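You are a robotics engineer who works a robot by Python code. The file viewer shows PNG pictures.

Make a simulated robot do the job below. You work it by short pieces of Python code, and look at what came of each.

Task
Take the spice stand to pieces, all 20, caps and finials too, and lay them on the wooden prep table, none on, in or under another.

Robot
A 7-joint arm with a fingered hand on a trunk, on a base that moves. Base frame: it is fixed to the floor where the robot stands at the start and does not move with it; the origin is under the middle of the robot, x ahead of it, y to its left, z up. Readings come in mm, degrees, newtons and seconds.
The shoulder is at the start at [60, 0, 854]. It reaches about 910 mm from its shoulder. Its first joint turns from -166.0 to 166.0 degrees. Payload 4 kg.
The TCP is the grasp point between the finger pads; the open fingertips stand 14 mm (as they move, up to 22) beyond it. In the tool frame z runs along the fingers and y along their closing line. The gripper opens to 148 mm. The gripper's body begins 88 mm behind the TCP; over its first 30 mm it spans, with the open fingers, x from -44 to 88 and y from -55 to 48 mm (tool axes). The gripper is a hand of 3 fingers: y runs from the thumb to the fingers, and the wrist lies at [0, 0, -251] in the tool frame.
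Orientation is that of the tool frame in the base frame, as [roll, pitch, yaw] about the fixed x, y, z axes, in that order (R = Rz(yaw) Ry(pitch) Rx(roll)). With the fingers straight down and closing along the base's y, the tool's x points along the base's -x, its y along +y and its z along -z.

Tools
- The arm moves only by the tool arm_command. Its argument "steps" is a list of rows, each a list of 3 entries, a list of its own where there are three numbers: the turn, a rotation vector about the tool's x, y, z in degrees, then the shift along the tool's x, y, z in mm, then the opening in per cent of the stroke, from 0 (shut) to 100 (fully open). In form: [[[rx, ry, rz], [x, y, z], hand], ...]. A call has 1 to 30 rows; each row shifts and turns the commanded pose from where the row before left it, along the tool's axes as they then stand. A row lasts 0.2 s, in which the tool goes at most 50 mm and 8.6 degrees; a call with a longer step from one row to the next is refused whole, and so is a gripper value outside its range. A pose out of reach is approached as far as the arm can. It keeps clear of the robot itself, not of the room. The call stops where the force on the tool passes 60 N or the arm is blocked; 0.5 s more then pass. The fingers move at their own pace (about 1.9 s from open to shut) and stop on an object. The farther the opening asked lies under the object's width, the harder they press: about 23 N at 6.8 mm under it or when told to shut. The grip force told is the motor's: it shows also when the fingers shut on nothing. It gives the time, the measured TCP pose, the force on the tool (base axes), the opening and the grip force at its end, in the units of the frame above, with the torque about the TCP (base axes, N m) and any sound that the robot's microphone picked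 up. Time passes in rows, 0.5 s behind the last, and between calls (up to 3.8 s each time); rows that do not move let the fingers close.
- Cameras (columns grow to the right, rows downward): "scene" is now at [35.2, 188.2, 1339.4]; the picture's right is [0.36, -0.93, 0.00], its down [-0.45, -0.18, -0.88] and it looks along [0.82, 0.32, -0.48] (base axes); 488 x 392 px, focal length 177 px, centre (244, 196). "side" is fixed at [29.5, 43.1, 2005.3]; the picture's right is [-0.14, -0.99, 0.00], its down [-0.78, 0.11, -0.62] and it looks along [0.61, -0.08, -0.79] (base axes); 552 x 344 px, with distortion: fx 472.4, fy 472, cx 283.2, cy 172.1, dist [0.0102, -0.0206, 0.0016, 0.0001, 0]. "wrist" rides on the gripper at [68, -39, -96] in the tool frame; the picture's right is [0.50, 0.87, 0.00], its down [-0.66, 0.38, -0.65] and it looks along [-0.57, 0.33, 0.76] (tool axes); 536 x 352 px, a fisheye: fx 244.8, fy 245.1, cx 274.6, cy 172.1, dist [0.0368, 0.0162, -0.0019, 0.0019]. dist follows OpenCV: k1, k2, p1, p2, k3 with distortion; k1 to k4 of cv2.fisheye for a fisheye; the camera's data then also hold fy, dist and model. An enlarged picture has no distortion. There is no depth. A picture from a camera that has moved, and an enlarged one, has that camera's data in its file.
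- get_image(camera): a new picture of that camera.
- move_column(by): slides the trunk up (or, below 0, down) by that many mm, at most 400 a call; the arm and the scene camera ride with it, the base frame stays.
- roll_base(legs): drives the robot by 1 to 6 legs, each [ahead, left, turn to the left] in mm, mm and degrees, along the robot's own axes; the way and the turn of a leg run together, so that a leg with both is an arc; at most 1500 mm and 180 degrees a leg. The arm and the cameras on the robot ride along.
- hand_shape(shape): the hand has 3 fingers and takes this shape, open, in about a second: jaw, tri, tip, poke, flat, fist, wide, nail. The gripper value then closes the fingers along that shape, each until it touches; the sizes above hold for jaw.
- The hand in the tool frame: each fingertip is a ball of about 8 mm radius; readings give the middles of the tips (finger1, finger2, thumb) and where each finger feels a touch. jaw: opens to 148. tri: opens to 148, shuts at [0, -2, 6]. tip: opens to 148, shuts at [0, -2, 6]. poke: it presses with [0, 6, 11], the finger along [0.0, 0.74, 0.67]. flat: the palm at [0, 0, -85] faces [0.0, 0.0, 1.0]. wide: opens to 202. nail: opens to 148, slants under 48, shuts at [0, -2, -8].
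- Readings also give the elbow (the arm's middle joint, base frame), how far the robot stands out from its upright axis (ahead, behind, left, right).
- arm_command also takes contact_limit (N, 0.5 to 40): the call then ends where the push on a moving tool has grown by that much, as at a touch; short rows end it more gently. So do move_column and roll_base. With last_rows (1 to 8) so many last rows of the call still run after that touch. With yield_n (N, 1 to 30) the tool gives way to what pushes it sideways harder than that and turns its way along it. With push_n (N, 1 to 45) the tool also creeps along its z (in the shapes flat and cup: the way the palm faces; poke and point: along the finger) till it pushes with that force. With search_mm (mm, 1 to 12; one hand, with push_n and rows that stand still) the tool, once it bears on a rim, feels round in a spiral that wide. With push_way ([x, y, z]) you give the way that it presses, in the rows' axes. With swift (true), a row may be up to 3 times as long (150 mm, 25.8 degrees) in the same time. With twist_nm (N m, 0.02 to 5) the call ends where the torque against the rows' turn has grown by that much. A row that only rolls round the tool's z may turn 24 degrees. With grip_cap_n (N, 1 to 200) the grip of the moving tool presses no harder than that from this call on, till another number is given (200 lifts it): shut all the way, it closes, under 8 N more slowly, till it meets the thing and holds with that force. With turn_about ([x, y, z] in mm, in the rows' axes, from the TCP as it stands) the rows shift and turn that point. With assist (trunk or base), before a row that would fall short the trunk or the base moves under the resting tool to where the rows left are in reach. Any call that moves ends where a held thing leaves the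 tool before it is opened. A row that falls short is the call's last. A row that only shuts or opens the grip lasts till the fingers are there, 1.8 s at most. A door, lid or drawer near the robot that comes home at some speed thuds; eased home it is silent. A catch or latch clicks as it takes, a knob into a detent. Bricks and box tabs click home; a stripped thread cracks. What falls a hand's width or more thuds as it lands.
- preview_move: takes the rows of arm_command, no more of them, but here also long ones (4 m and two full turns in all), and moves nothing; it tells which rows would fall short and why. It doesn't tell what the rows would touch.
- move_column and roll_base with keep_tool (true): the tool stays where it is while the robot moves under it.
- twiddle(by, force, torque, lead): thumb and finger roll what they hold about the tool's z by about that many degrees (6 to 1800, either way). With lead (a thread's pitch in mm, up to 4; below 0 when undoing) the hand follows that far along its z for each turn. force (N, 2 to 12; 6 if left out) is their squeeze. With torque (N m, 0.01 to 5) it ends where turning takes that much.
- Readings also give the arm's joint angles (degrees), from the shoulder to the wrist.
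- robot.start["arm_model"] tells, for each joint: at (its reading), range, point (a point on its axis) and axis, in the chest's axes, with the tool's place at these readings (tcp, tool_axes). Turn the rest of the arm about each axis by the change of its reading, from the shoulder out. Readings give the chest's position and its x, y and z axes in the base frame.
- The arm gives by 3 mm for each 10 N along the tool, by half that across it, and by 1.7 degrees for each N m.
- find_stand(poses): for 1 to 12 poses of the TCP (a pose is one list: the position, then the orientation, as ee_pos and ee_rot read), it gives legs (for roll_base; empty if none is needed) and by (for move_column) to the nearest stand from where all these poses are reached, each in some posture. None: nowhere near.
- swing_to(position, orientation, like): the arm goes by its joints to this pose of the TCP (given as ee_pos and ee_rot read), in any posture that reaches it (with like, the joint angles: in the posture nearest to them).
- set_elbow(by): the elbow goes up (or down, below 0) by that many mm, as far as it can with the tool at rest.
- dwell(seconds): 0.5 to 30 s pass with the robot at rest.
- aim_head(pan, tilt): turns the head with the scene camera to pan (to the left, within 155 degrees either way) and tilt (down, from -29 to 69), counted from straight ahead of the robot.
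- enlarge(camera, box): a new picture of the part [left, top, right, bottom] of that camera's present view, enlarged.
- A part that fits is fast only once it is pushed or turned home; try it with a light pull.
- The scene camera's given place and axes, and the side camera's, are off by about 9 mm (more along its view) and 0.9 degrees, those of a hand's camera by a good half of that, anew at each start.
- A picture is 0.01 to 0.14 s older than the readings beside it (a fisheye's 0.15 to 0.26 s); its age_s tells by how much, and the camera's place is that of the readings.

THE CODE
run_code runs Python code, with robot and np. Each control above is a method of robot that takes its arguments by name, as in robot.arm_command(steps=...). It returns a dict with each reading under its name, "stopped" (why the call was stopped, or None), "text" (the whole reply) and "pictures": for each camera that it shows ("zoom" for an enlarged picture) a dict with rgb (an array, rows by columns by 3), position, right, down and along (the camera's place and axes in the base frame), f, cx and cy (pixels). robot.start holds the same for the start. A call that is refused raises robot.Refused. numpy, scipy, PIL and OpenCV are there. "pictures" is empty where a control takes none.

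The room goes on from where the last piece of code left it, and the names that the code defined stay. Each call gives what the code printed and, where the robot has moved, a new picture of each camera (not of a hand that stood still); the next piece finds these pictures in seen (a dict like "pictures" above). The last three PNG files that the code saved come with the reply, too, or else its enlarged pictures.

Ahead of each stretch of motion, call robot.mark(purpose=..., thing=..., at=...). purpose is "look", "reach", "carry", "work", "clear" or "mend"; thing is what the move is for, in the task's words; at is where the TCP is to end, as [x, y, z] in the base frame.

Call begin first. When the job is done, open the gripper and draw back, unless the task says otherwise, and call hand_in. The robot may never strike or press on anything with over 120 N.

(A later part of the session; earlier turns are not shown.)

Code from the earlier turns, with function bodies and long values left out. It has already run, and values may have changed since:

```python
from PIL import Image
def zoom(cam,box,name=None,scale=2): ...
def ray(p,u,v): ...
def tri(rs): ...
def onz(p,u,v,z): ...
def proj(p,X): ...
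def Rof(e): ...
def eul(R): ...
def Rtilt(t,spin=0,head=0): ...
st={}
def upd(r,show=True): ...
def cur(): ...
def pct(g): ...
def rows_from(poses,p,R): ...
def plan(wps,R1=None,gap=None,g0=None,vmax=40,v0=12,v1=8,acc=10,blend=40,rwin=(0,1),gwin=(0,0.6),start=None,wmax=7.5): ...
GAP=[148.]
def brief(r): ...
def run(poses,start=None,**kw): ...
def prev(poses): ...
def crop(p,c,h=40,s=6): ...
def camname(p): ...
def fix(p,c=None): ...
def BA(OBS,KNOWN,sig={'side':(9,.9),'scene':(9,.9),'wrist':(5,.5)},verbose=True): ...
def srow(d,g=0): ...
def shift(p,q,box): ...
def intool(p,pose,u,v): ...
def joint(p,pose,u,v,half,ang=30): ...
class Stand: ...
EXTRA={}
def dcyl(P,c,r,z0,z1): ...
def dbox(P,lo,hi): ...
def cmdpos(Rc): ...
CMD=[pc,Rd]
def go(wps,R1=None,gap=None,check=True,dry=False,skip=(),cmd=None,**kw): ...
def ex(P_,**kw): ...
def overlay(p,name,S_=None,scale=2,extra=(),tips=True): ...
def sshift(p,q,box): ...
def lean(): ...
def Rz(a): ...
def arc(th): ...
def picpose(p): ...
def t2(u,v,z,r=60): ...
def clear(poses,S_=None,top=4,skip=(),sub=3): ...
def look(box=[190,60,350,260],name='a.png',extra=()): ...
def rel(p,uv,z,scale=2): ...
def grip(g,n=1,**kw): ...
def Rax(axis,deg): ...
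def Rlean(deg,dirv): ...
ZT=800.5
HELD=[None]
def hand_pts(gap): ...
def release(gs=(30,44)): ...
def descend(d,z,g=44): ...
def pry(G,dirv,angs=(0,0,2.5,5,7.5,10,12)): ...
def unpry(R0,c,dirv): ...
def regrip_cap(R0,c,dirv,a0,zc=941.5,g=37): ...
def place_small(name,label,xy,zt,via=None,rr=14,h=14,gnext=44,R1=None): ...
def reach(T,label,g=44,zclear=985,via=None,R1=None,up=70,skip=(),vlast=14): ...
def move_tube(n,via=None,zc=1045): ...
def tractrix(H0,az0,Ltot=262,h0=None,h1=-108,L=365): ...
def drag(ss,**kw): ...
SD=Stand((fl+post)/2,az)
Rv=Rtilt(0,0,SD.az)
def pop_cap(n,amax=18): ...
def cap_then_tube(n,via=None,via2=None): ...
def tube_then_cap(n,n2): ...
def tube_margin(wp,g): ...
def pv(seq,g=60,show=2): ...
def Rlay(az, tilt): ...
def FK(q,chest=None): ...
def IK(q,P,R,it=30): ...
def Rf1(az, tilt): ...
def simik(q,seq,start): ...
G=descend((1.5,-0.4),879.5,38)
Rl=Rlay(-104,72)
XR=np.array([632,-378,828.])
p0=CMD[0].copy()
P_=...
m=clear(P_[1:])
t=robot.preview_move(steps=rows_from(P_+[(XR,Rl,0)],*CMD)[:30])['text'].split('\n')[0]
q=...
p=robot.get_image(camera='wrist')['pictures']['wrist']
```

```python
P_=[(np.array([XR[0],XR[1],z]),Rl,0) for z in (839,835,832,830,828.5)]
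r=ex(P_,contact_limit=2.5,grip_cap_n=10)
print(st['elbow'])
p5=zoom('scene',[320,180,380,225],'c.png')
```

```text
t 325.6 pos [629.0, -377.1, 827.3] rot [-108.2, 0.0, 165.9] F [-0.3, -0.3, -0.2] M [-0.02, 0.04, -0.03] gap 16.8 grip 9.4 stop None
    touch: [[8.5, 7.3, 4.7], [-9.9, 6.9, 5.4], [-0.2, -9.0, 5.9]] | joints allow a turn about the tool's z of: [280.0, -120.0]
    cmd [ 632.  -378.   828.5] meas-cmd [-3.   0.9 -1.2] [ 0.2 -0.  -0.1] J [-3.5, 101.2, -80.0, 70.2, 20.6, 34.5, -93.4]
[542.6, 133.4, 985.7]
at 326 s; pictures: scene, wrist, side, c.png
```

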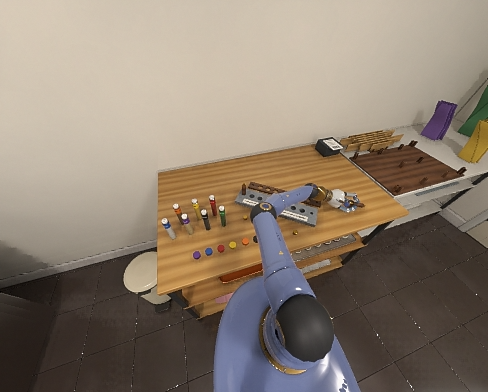

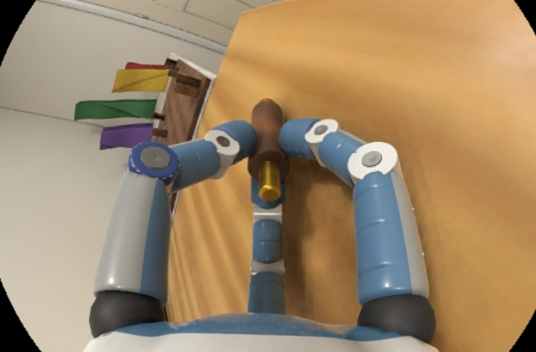

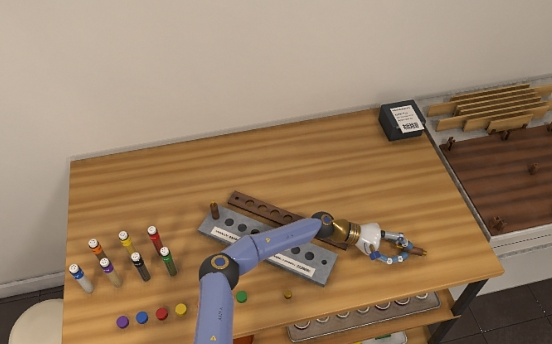

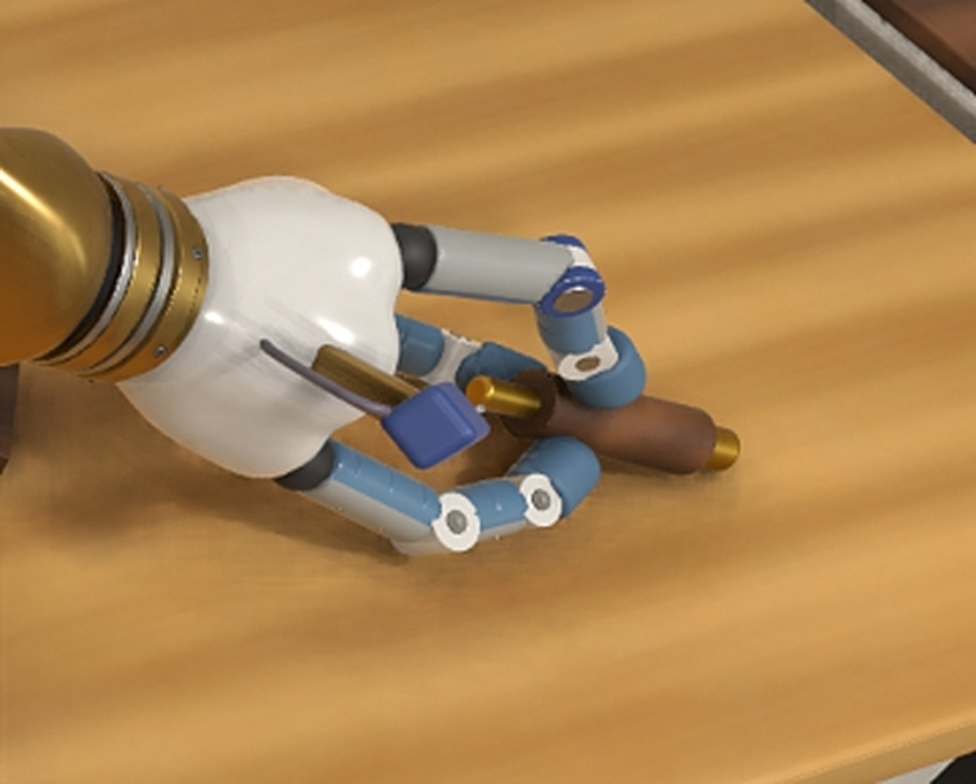

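```python
robot.mark(purpose='clear',thing='right post',at=[632.,-378.,900.])
r=release((24,28,32,36))
p5=zoom('scene',[320,180,380,225],'c.png')
p=look([190,60,350,260])
```

```text
t 327.7 pos [629.0, -377.2, 827.2] rot [-108.2, 0.0, 165.9] F [0.3, -0.7, -0.3] M [0.02, -0.01, 0.0] gap 35.3 grip 0.2 stop None
    mean force: [0.02, -0.03, -0.12] | joints allow a turn about the tool's z of: [280.0, -120.0]
pic pose [ 628.3 -376.9  826.5] local [-361.3  137.7  826.5]
at 328 s; pictures: scene, wrist, side, c.png, a.png
```

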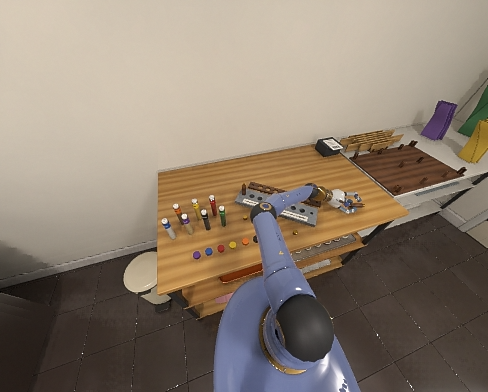

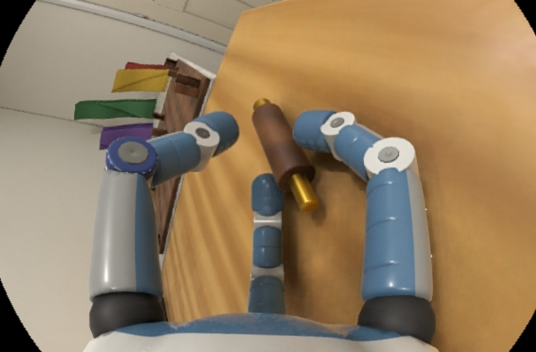

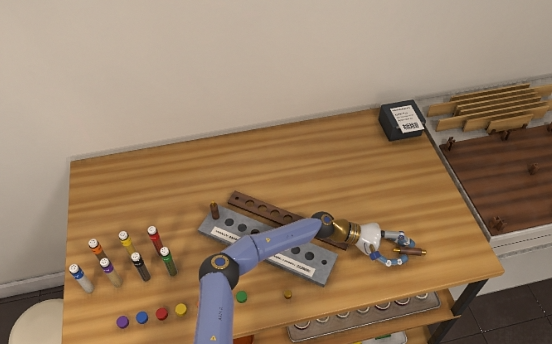

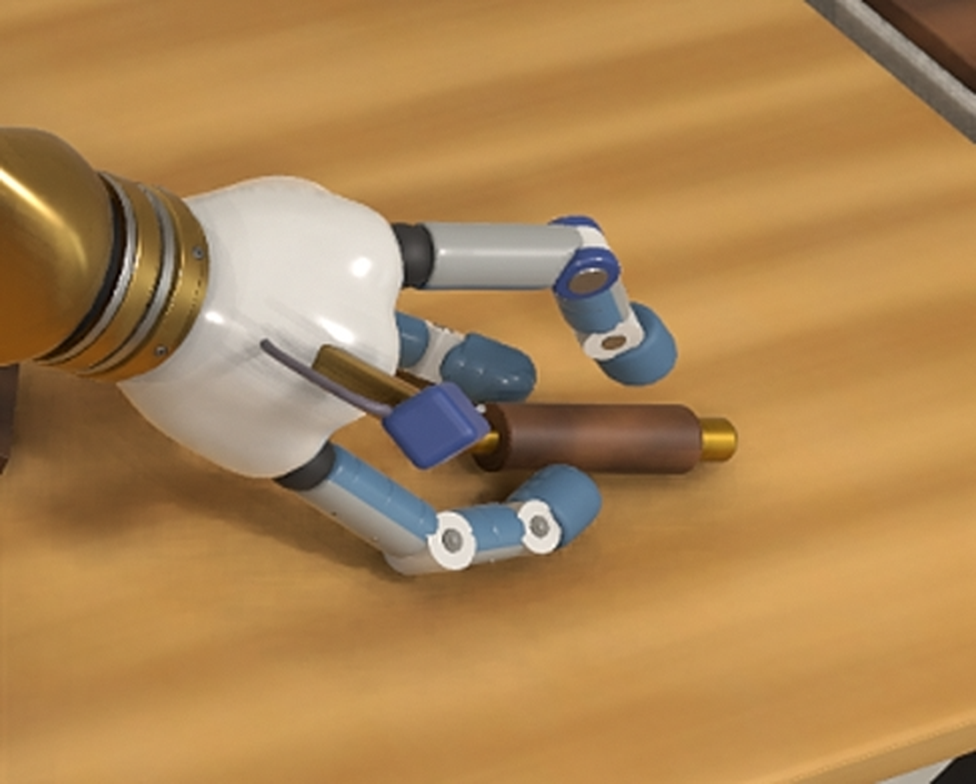

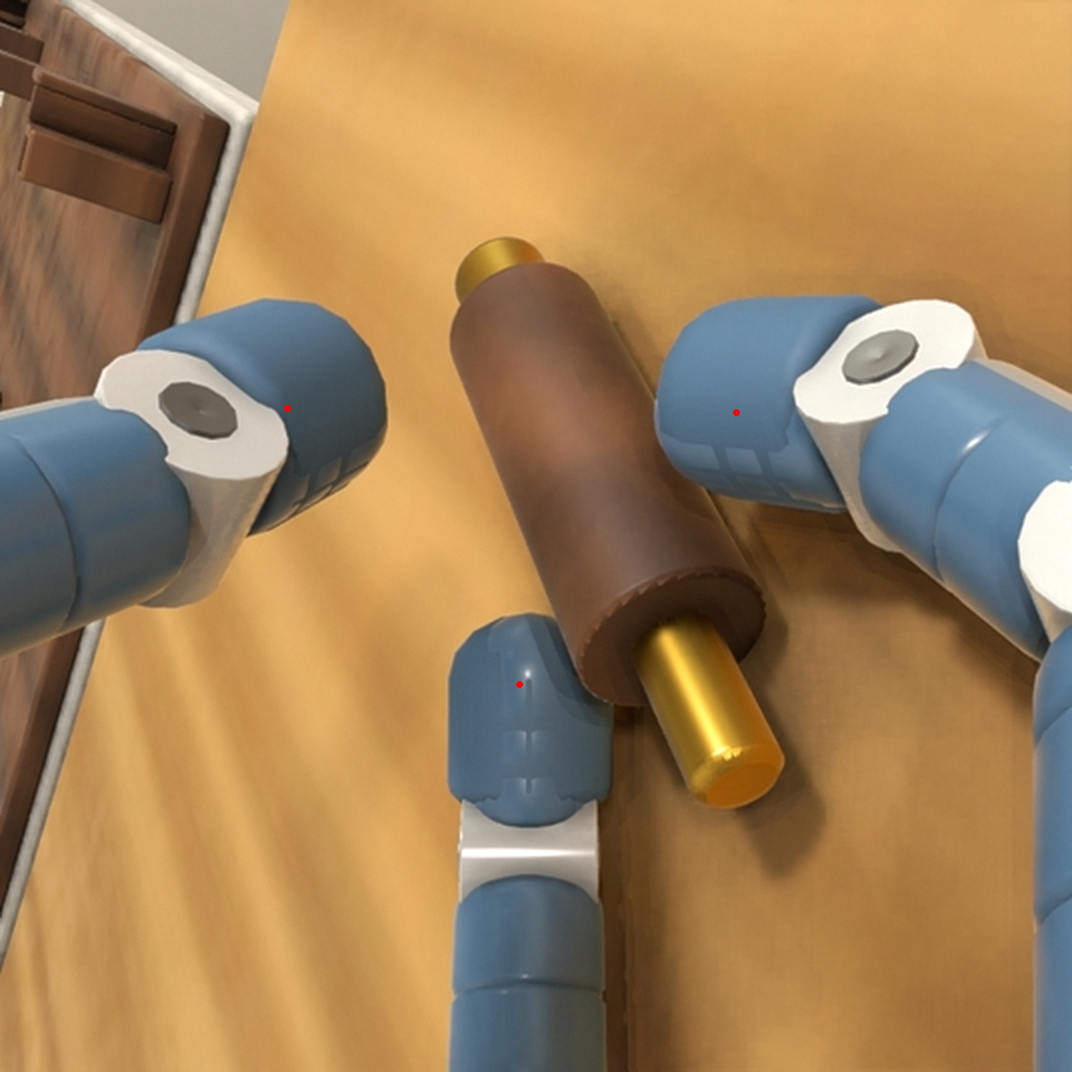

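```python
EXTRA['post_Rx']=(np.array([621.,-405.]),12,21)
def armclear(P_):
    q=st['joint angles']; best=(1e9,)
    obs=[(np.array(c,float),r_,ZT+h,n) for n,(c,r_,h) in EXTRA.items()]+([(SD.w(174,0,0)[:2],11,903,'post_L')] if 'post_L' not in SD.off else [])
    for i,(a,b,c) in enumerate(P_):
        q,e=IK(q,a,b); J=FK(q)[2]; S,E,W=J[1][0],J[3][0],J[5][0]
        for A,B,rr in ((S,E,65),(E,W,55),(W,a-b[:,2]*130,45)):
            X=A+np.linspace(0,1,15)[:,None]*(B-A)
            for c_,r_,zt_,n in obs:
                dd=np.hypot(np.maximum(np.linalg.norm(X[:,:2]-c_,axis=1)-r_,0),np.maximum(X[:,2]-zt_,0)).min()-rr
                if dd<best[0]: best=(round(dd,1),n,i)
    print('arm',best,np.round(q),np.round(E)); return best[0]
T=SD.w(175,0,925); p0=CMD[0].copy()
P_=plan([p0+[0,0,60],[700,-190,950],[T[0]-8,T[1]-25,975],[T[0],T[1],950],[T[0],T[1],925]],Rv,44,start=CMD,blend=[30,60,40,15,15],vmax=46,v0=5,v1=9,acc=8,rwin=(0.06,0.75),gwin=(0.02,1),wmax=7.5)
print(len(P_),[np.round(a[0]).tolist() for a in P_])
m=clear(P_[1:],skip=('x_post_Rx',)); ma=armclear(P_); t=robot.preview_move(steps=rows_from(P_,*CMD)[:30])['text'].split('\n')[0]; print(t); assert m>8 and ma>20 and 'every row' in t
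robot.mark(purpose='reach',thing='left post',at=[float(T[0]),float(T[1]),880.])
r=ex(P_)
p=look()
```

```text
19 [[632.0, -378.0, 837.0], [632.0, -378.0, 853.0], [633.0, -375.0, 876.0], [641.0, -354.0, 896.0], [653.0, -319.0, 908.0], [667.0, -280.0, 920.0], [681.0, -241.0, 933.0], [695.0, -202.0, 944.0], [709.0, -161.0, 952.0], [723.0, -120.0, 956.0], [736.0, -79.0, 959.0], [749.0, -37.0, 962.0], [762.0, 4.0, 966.0], [776.0, 46.0, 969.0], [789.0, 86.0, 972.0], [799.0, 119.0, 970.0], [806.0, 140.0, 956.0], [808.0, 147.0, 937.0], [808.0, 147.0, 925.0]]
clear: [('fin_L', (14.5, 'th', 17.0)), ('table', (28.5, 'f1', 0.0)), ('post_L', (34.0, 'th', 17.0)), ('x_rail0', (36.6, 'palm', 0.0))]
arm (np.float64(26.2), 'rail0', 0) [-24.  61. -57.  59.  47.  81. -79.] [ 500.  246. 1203.]
every row is in reach
t 332.0 pos [808.0, 146.2, 926.1] rot [179.8, 0.0, 145.8] F [0.6, 0.1, 0.3] M [-0.01, -0.02, 0.0] gap 43.4 grip 0.1 stop None
    joints allow a turn about the tool's z of: [250.0, -100.0]
    cmd [808.4 146.7 925. ] meas-cmd [-0.4 -0.5  1.1] [ 0.2 -0.1 -0.4] J [-24.6, 60.8, -57.8, 59.4, 48.6, 81.2, -78.9]
pic pose [807.7 146.7 926.4] local [174.7  -0.6 926.4]
at 332 s; pictures: scene, wrist, side, a.png
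```

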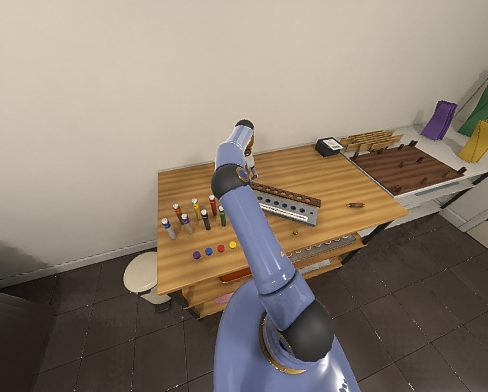

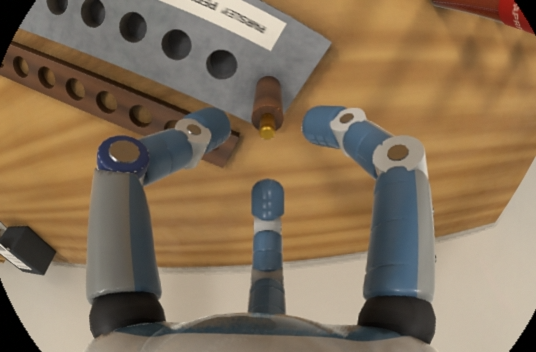

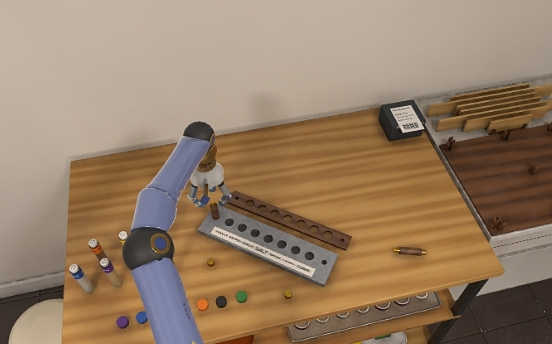

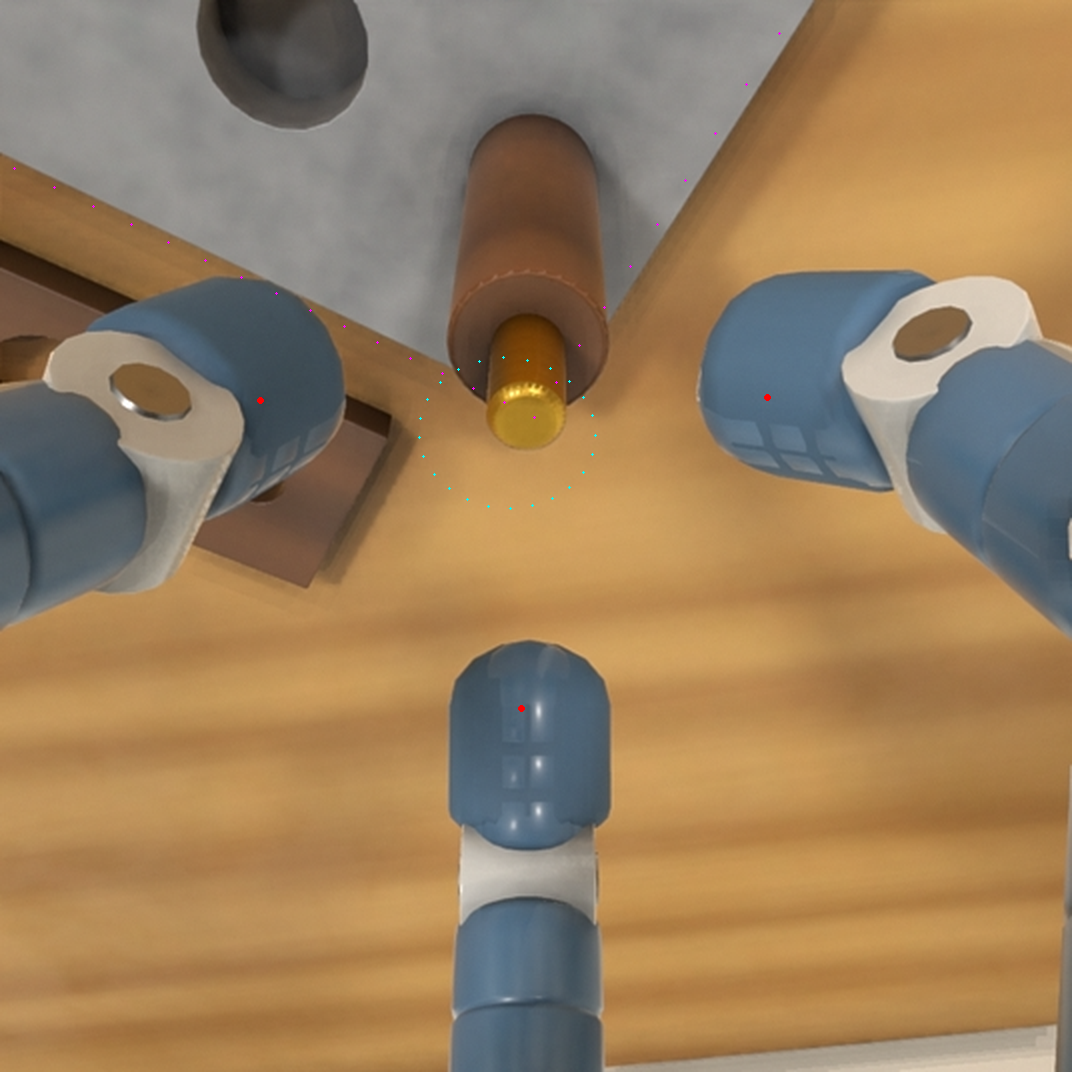

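```python
d=rel(p,(528,339),882.5); assert np.linalg.norm(d[:2])<5
G=descend(d[:2],878.5,38)
r=grip(0,grip_cap_n=200)
robot.mark(purpose='work',thing='left post',at=[float(G[0]),float(G[1]),905.])
P_=[(G+[0,0,dz],Rv,0) for dz in (2,5,9,15,22,28)]
r=ex(P_)
p=look([190,40,350,240])
p4=zoom('side',[185,180,245,240],'b.png')
```

```text
thing [806.6 147.6 882.5] [174.8  -2.  882.5] rel [ -1.1   0.9 -43.9]
t 333.2 pos [806.2, 146.6, 878.0] rot [179.8, 0.1, 145.8] F [-0.3, 0.0, -0.6] M [-0.01, 0.01, 0.01] gap 37.2 grip 0.1 stop None
    joints allow a turn about the tool's z of: [260.0, -130.0]
    cmd [807.3 147.6 878.5] meas-cmd [-1.1 -1.  -0.5] [ 0.1 -0.2 -0.4] J [-25.1, 63.2, -55.3, 63.4, 49.5, 75.3, -80.5]
t 334.5 pos [806.1, 146.6, 878.0] rot [179.8, 0.1, 145.9] F [-0.7, -0.3, 0.2] M [0.01, -0.02, 0.01] gap 18.4 grip 22.8 stop None
    mean force: [-0.12, 0.01, 0.02] | touch: [[7.6, 5.1, 4.5], [-11.1, 6.0, 4.6], [-0.8, -9.6, 5.8]] | joints allow a turn about the tool's z of: [260.0, -130.0]
    tips [[11.8, 7.1, 4.6], [-15.3, 8.8, 5.5], [-0.7, -14.9, 5.1]]
t 336.2 pos [805.9, 145.8, 906.2] rot [179.8, 0.1, 145.9] F [0.2, -0.1, -0.4] M [0.02, 0.0, 0.01] gap 18.4 grip 22.9 stop None
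    touch: [[7.9, 5.2, 5.9], [-11.5, 5.4, 5.1], [-0.5, -9.7, 5.2]] | joints allow a turn about the tool's z of: [260.0, -100.0]
    cmd [807.3 147.6 906.5] meas-cmd [-1.4 -1.8 -0.3] [ 0.1 -0.2 -0.3] J [-25.3, 61.5, -57.2, 61.9, 49.0, 78.7, -79.9]
pic pose [805.5 146.1 906.2] local [172.9  -2.1 906.2]
at 336 s; pictures: scene, wrist, side, a.png, b.png
```

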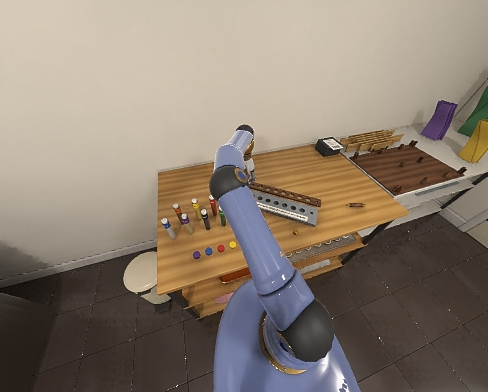

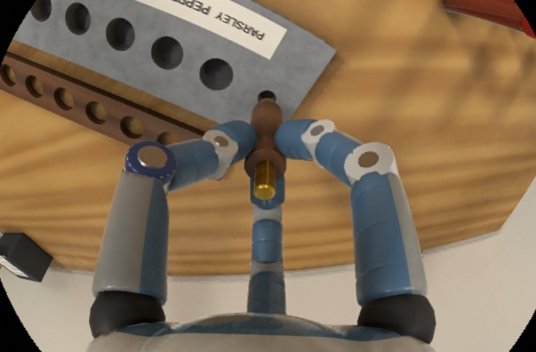

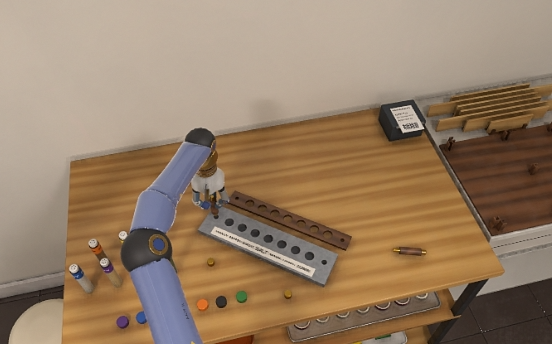

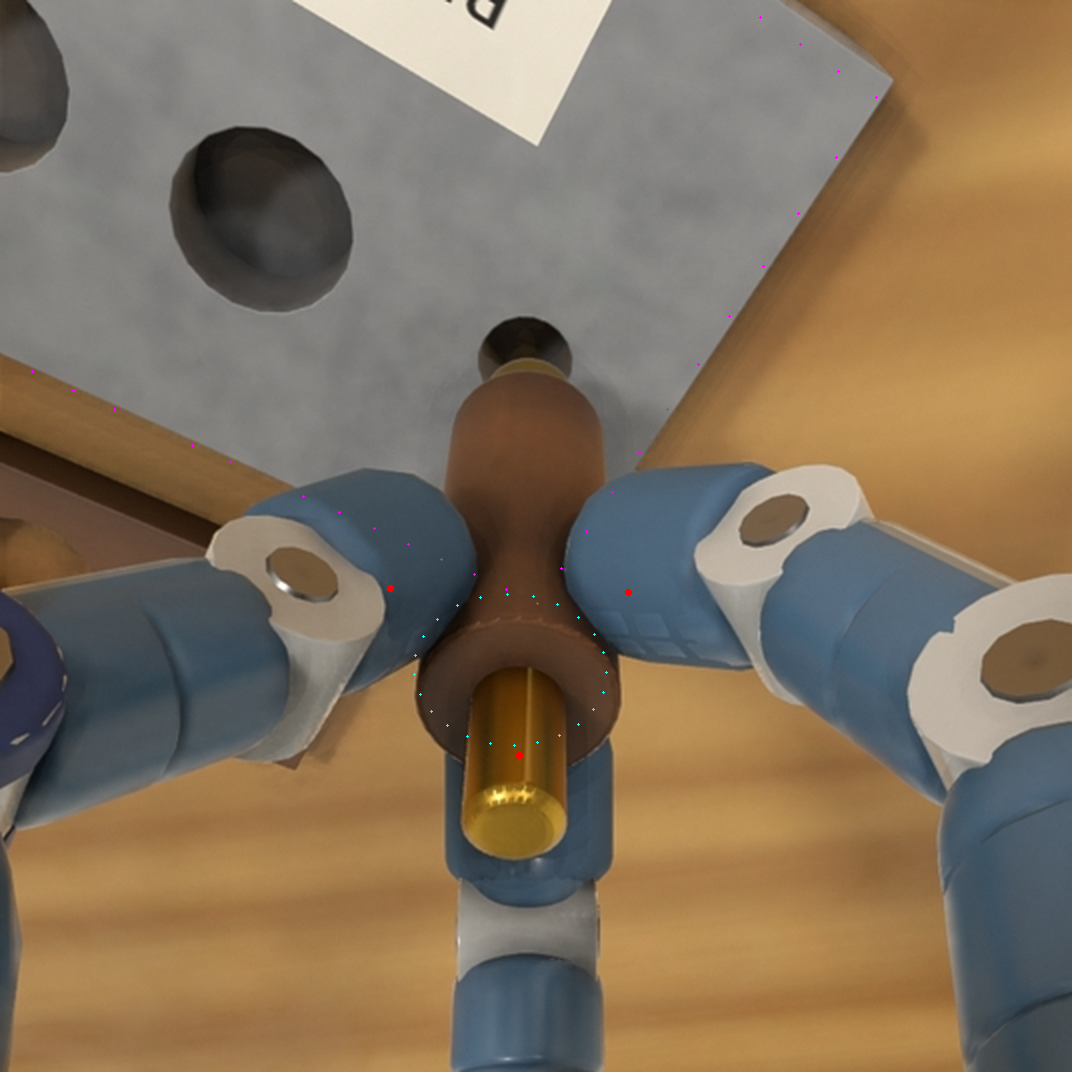

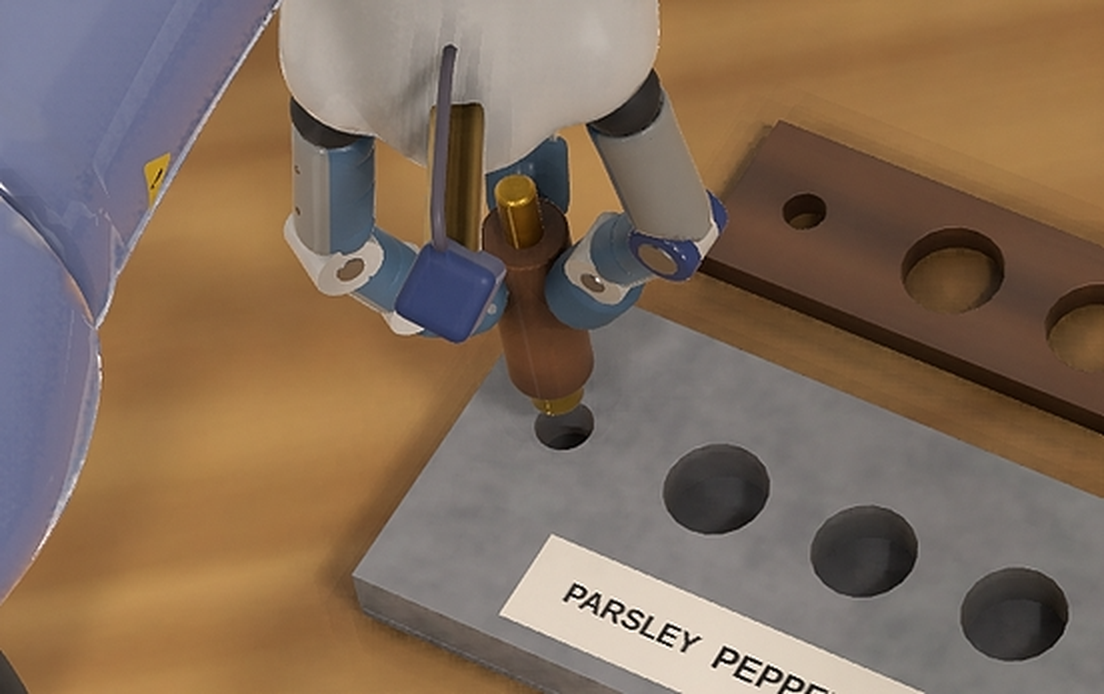

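```python
SD.off|={'post_L','fin_L'}; HELD[0]=(-24,70,10.5,21); GAP[0]=0
for i,t_ in enumerate((-25,0,25,50,72)): EXTRA['post_Rx%d'%i]=(np.array([628.5,-377.])+t_*np.array([np.cos(np.radians(-104)),np.sin(np.radians(-104))]),11,21)
Rl2=Rlay(-98,72); XL=np.array([728,-385,828.5]); p0=CMD[0].copy()
P_=plan([p0+[-4,-35,32],[742,-290,930],XL+[0,0,48],XL+[0,0,14]],Rl2,0,start=CMD,blend=[30,60,40,40],vmax=44,v0=8,v1=8,rwin=(0.15,0.93),wmax=7.2)
print(len(P_),[np.round(a[0]).tolist() for a in P_])
full=P_+[(XL,Rl2,0)]
m=clear(full[1:],skip=('table',)); ma=armclear(full); t=robot.preview_move(steps=rows_from(full,*CMD)[:30])['text'].split('\n')[0]; print(t)
assert m>8 and ma>15 and 'every row' in t
robot.mark(purpose='carry',thing='left post',at=[float(a) for a in XL])
r=ex(P_); assert not r['stopped']
r=ex([(np.array([XL[0],XL[1],z]),Rl2,0) for z in (838,834.5,832,830,828.5)],contact_limit=2.5,grip_cap_n=10)
print(st['elbow'])
p5=zoom('scene',[305,165,375,220],'c.png')
```

```text
17 [[806.0, 138.0, 915.0], [804.0, 121.0, 928.0], [800.0, 92.0, 938.0], [794.0, 53.0, 937.0], [788.0, 12.0, 936.0], [782.0, -30.0, 935.0], [775.0, -71.0, 935.0], [769.0, -113.0, 934.0], [763.0, -154.0, 933.0], [756.0, -195.0, 932.0], [750.0, -237.0, 931.0], [744.0, -278.0, 926.0], [738.0, -317.0, 913.0], [733.0, -352.0, 895.0], [729.0, -375.0, 875.0], [728.0, -384.0, 855.0], [728.0, -385.0, 842.0]]
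clear: [('x_rail0', (26.7, 'palm', 16.0)), ('base', (36.1, 'held', 0.0)), ('x_rail1', (38.8, 'palm', 16.0)), ('x_post_Rx0', (44.5, 'f1', 16.0))]
arm (np.float64(29.3), 'rail0', 17) [  8. 102. -85.  40.  17.  47. -89.] [529.  67. 980.]
every row is in reach
t 340.7 pos [726.6, -384.7, 842.1] rot [-108.4, 0.2, 171.5] F [0.8, -0.1, -0.2] M [0.0, -0.02, -0.02] gap 18.3 grip 22.8 stop None
    touch: [[7.9, 4.0, 4.4], [-10.7, 5.6, 4.8], [-0.4, -10.2, 4.9]] | joints allow a turn about the tool's z of: [280.0, -90.0]
    cmd [ 728.  -385.   842.5] meas-cmd [-1.4  0.3 -0.4] [ 0.4 -0.3 -0.5] J [6.8, 100.4, -83.3, 43.2, 16.2, 46.0, -90.5]
t 342.2 pos [724.7, -384.7, 829.0] rot [-108.3, 0.3, 171.5] F [-0.8, 0.2, 0.4] M [-0.04, 0.01, 0.01] gap 18.2 grip 9.8 stop None
    touch: [[8.3, 3.9, 5.4], [-11.0, 4.2, 5.2], [-0.9, -10.9, 4.6]] | joints allow a turn about the tool's z of: [270.0, -90.0]
    cmd [ 728.  -385.   828.5] meas-cmd [-3.3  0.3  0.5] [ 0.3 -0.3 -0.5] J [7.6, 101.7, -83.3, 41.5, 15.9, 46.4, -88.9]
[532.3, 68.5, 980.5]
at 342 s; pictures: scene, wrist, side, c.png
```

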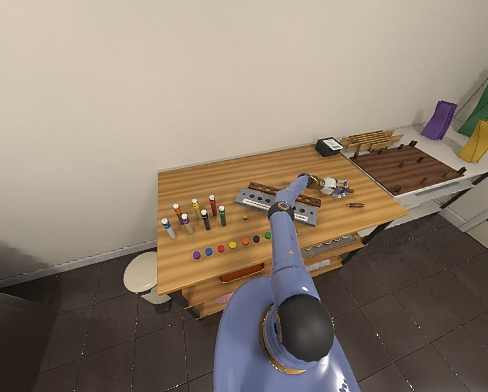

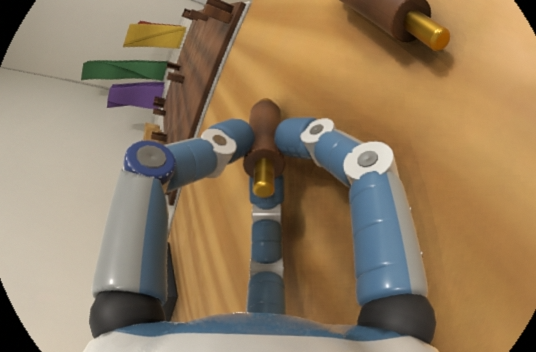

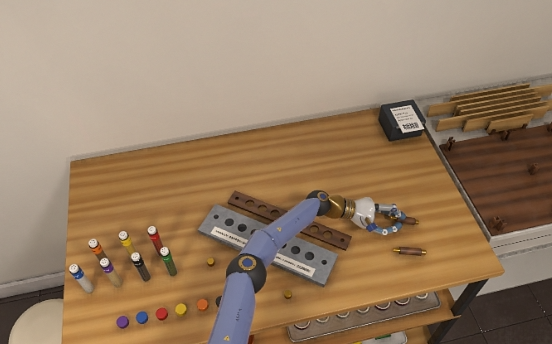

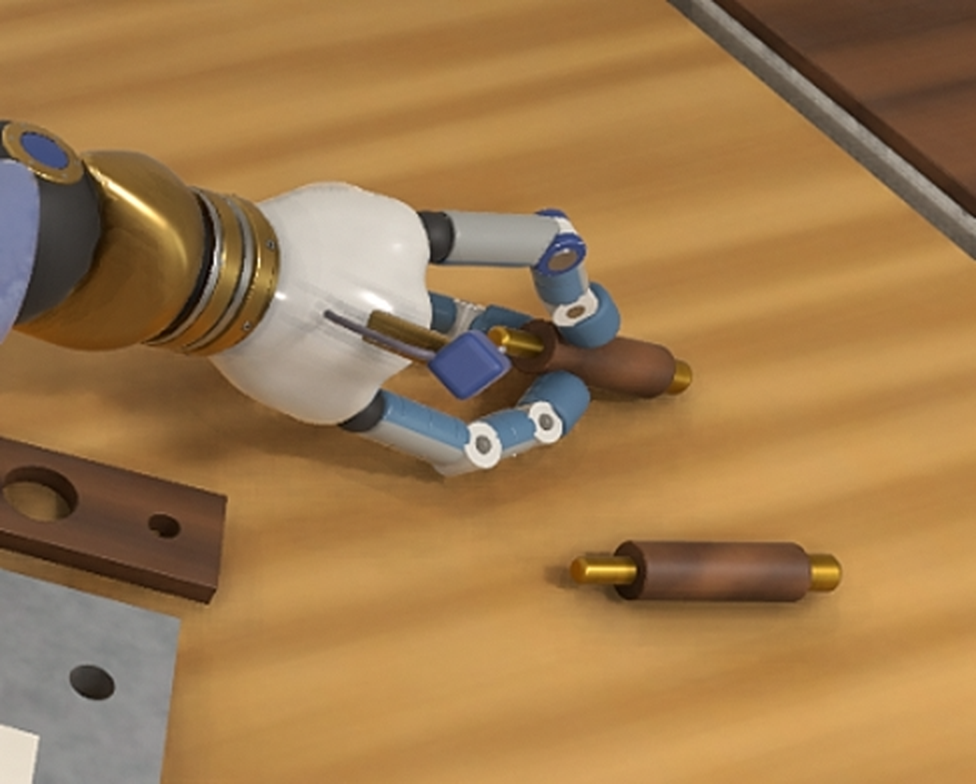

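```python
robot.mark(purpose='clear',thing='left post',at=[728.,-385.,900.])
X=XL+[0,0,-1.5]
r=ex([(X,Rl2,g) for g in (0,24,28,32,36)]); GAP[0]=36; HELD[0]=None
p5=zoom('scene',[305,165,375,220],'c.png')
p=look([190,60,350,260])
```

```text
t 344.6 pos [724.4, -384.4, 826.4] rot [-108.5, 0.3, 171.4] F [-0.1, 0.1, -0.1] M [0.01, 0.0, -0.02] gap 37.4 grip 0.0 stop None
    mean force: [0.08, -0.19, -0.2] | joints allow a turn about the tool's z of: [270.0, -90.0]
    cmd [ 728. -385.  827.] meas-cmd [-3.6  0.6 -0.6] [ 0.5 -0.4 -0.6] J [7.7, 101.9, -83.4, 41.2, 15.8, 46.5, -88.7]
pic pose [ 725.6 -384.   826.8] local [-313.7  222.9  826.8]
at 345 s; pictures: scene, wrist, side, c.png, a.png
```

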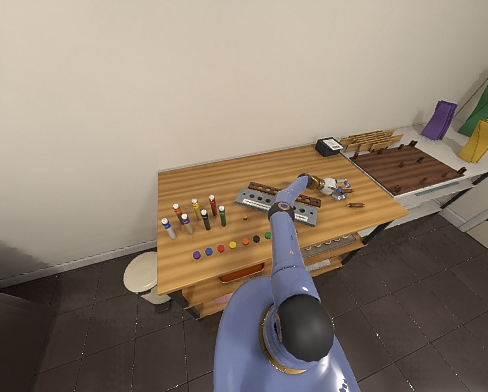

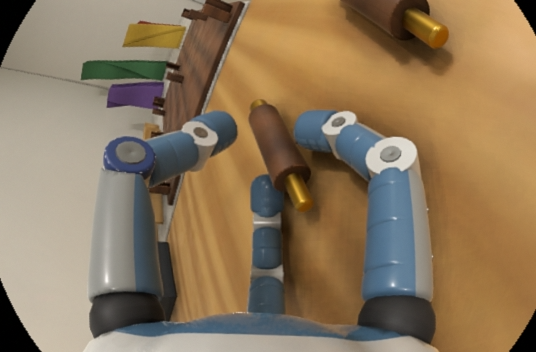

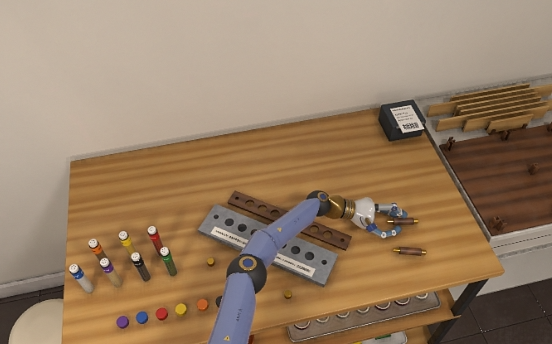

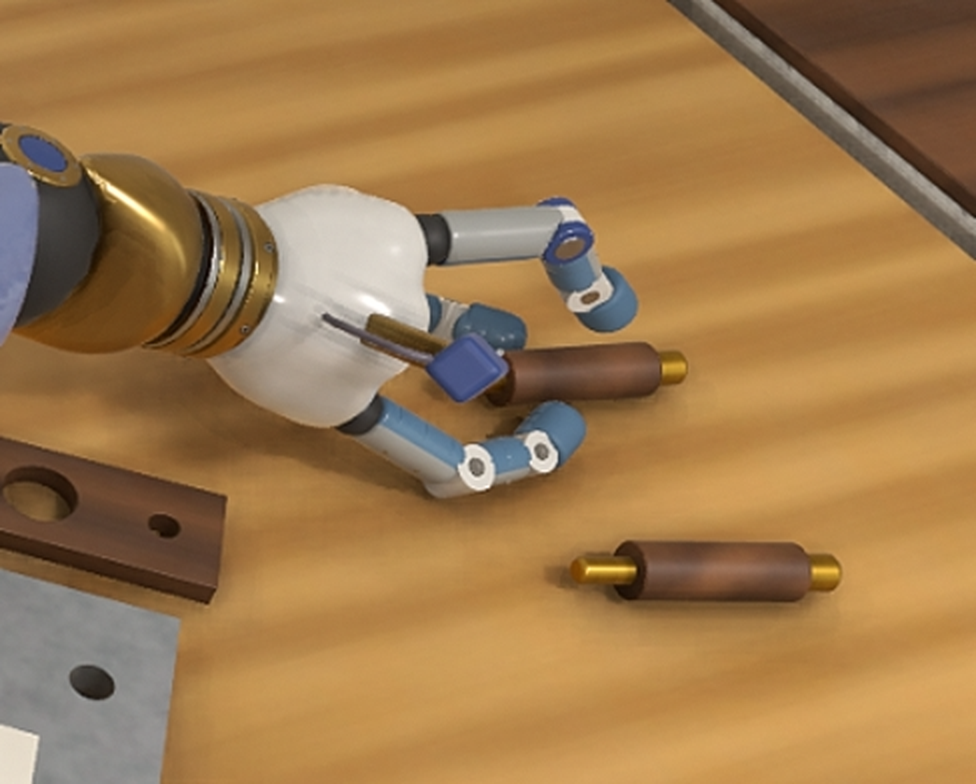

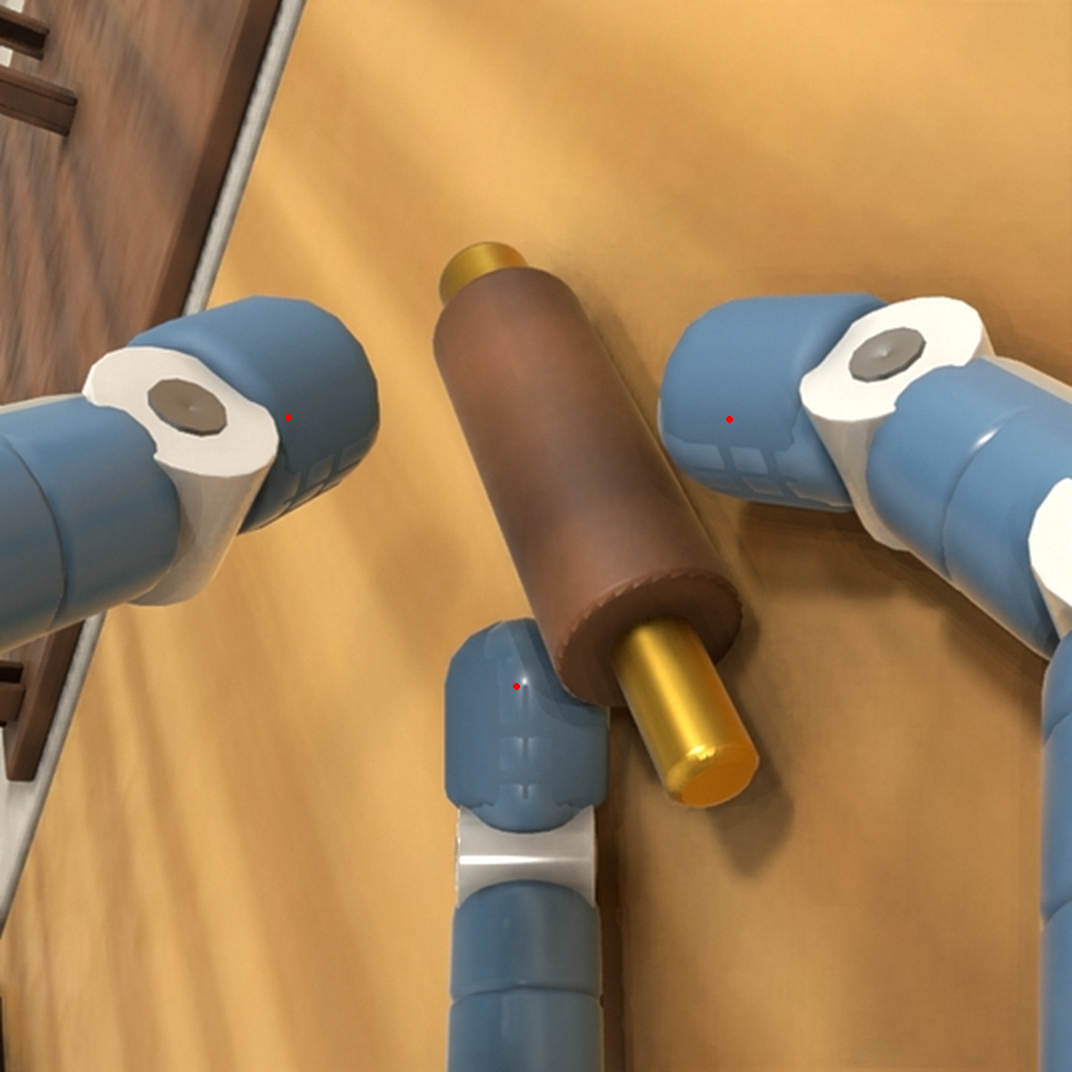

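```python
p0=CMD[0].copy(); E=np.array([500,-340,1060.])
P_=plan([p0+[0,0,110],E],Rlay(-105,35),148,start=CMD,blend=60,vmax=44,v0=5,v1=9,acc=8,rwin=(0.15,0.95),gwin=(0.12,1))
print(len(P_),[np.round(a[0]).tolist() for a in P_])
m=clear(P_[1:]); ma=armclear(P_); t=robot.preview_move(steps=rows_from(P_,*CMD)[:30])['text'].split('\n')[0]; print(t); assert m>8 and ma>15 and 'every row' in t
robot.mark(purpose='clear',thing='spice stand pieces',at=[float(a) for a in E])
r=ex(P_)
zoom('side',[55,170,255,344],'a.png'); zoom('side',[190,160,450,330],'b.png'); zoom('scene',[150,150,400,290],'c.png')
```

```text
13 [[728.0, -385.0, 835.0], [728.0, -385.0, 850.0], [728.0, -385.0, 872.0], [726.0, -385.0, 901.0], [712.0, -382.0, 934.0], [682.0, -376.0, 961.0], [647.0, -369.0, 981.0], [611.0, -362.0, 1000.0], [577.0, -355.0, 1018.0], [549.0, -350.0, 1034.0], [527.0, -345.0, 1046.0], [510.0, -342.0, 1054.0], [500.0, -340.0, 1060.0]]
clear: [('table', (8.2, 'f1', 0.3)), ('x_post_Rx0', (8.9, 'f1', 0.3)), ('x_post_Rx1', (12.4, 'f1', 0.3)), ('x_post_Rx2', (30.0, 'f1', 0.3))]
arm (np.float64(34.7), 'rail0', 0) [   2.   41.  -71.   88.   18.   49. -141.] [ 438.  107. 1301.]
every row is in reach
t 347.7 pos [495.4, -337.3, 1059.3] rot [-145.1, 0.1, 164.5] F [-0.2, -0.4, -0.1] M [-0.01, -0.05, 0.01] gap 146.9 grip 0.1 stop None
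    joints allow a turn about the tool's z of: [340.0, -60.0]
    cmd [ 500. -340. 1060.] meas-cmd [-4.6  2.7 -0.7] [ 0.1 -0.1 -0.5] J [1.3, 40.9, -71.8, 89.3, 18.6, 49.1, -142.0]
at 348 s; pictures: scene, wrist, side, a.png, b.png, c.png
```

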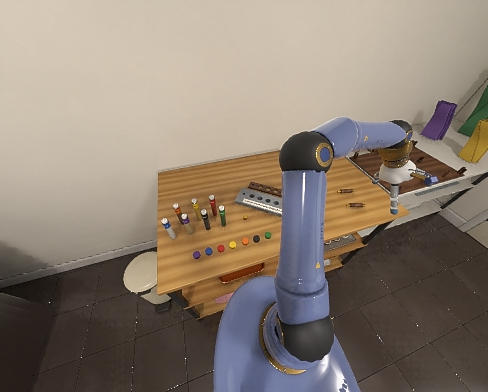

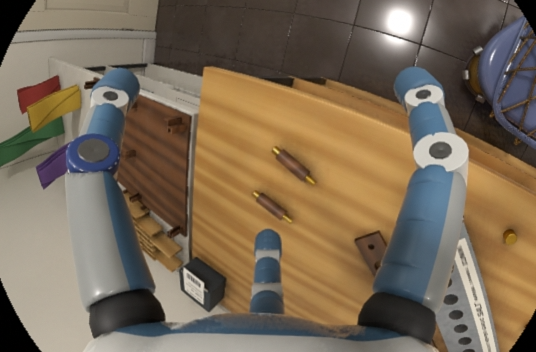

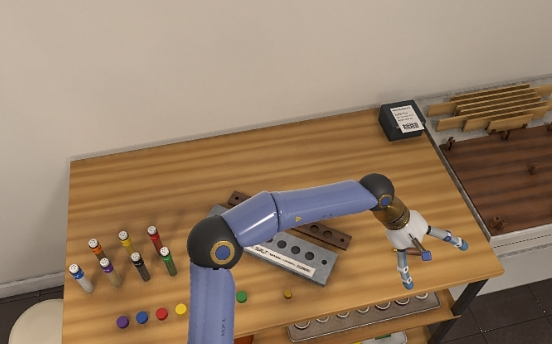

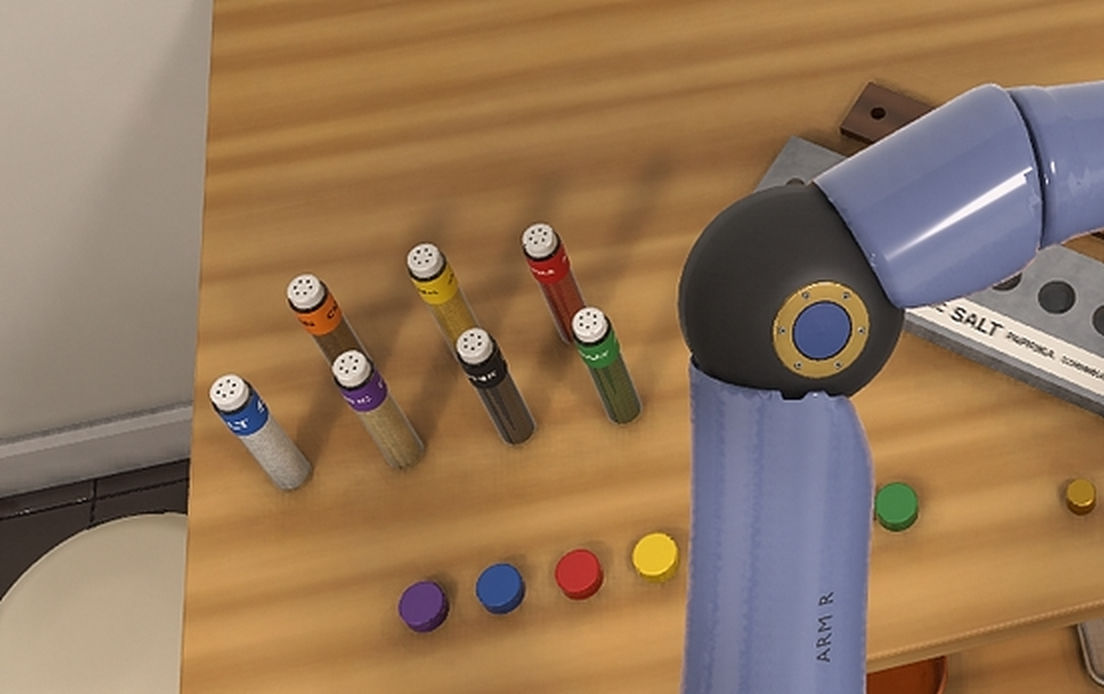

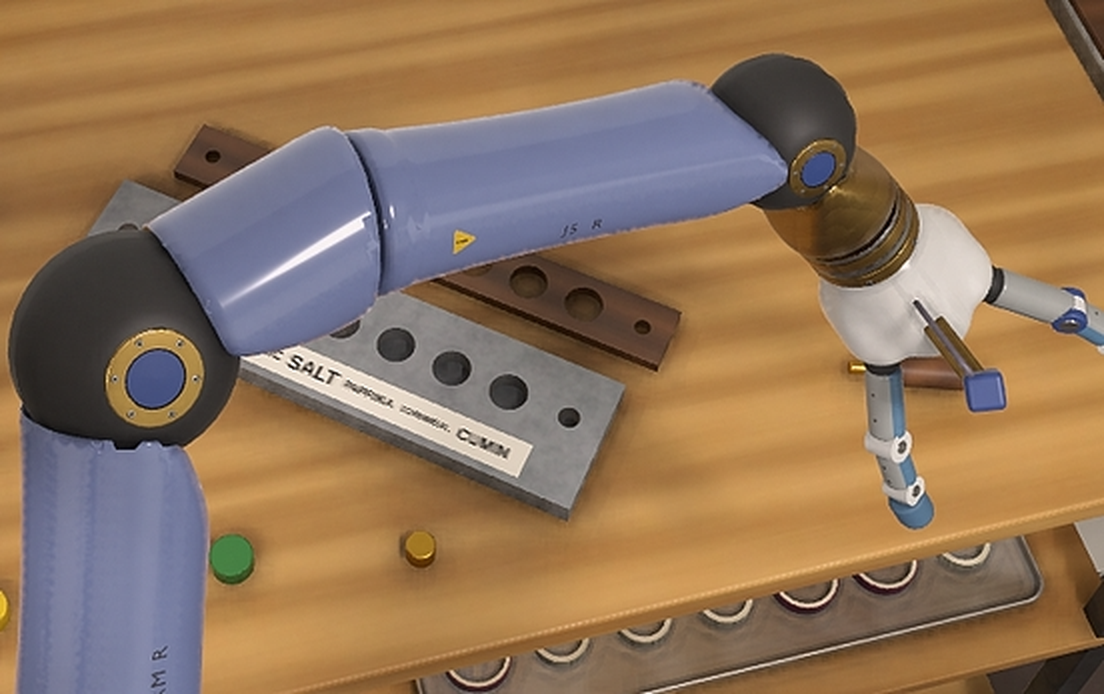

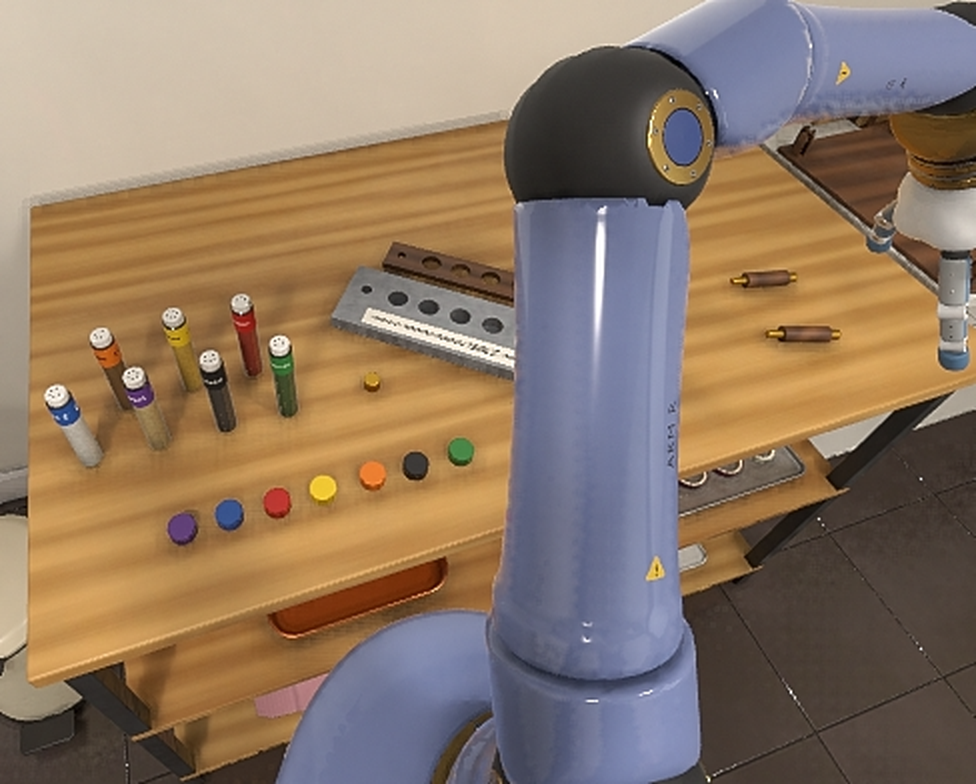

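```python
zoom('scene',[150,150,400,290],'c.png'); zoom('wrist',[220,120,400,290],'a.png')
```

```text
at 348 s; pictures: c.png, a.png
```

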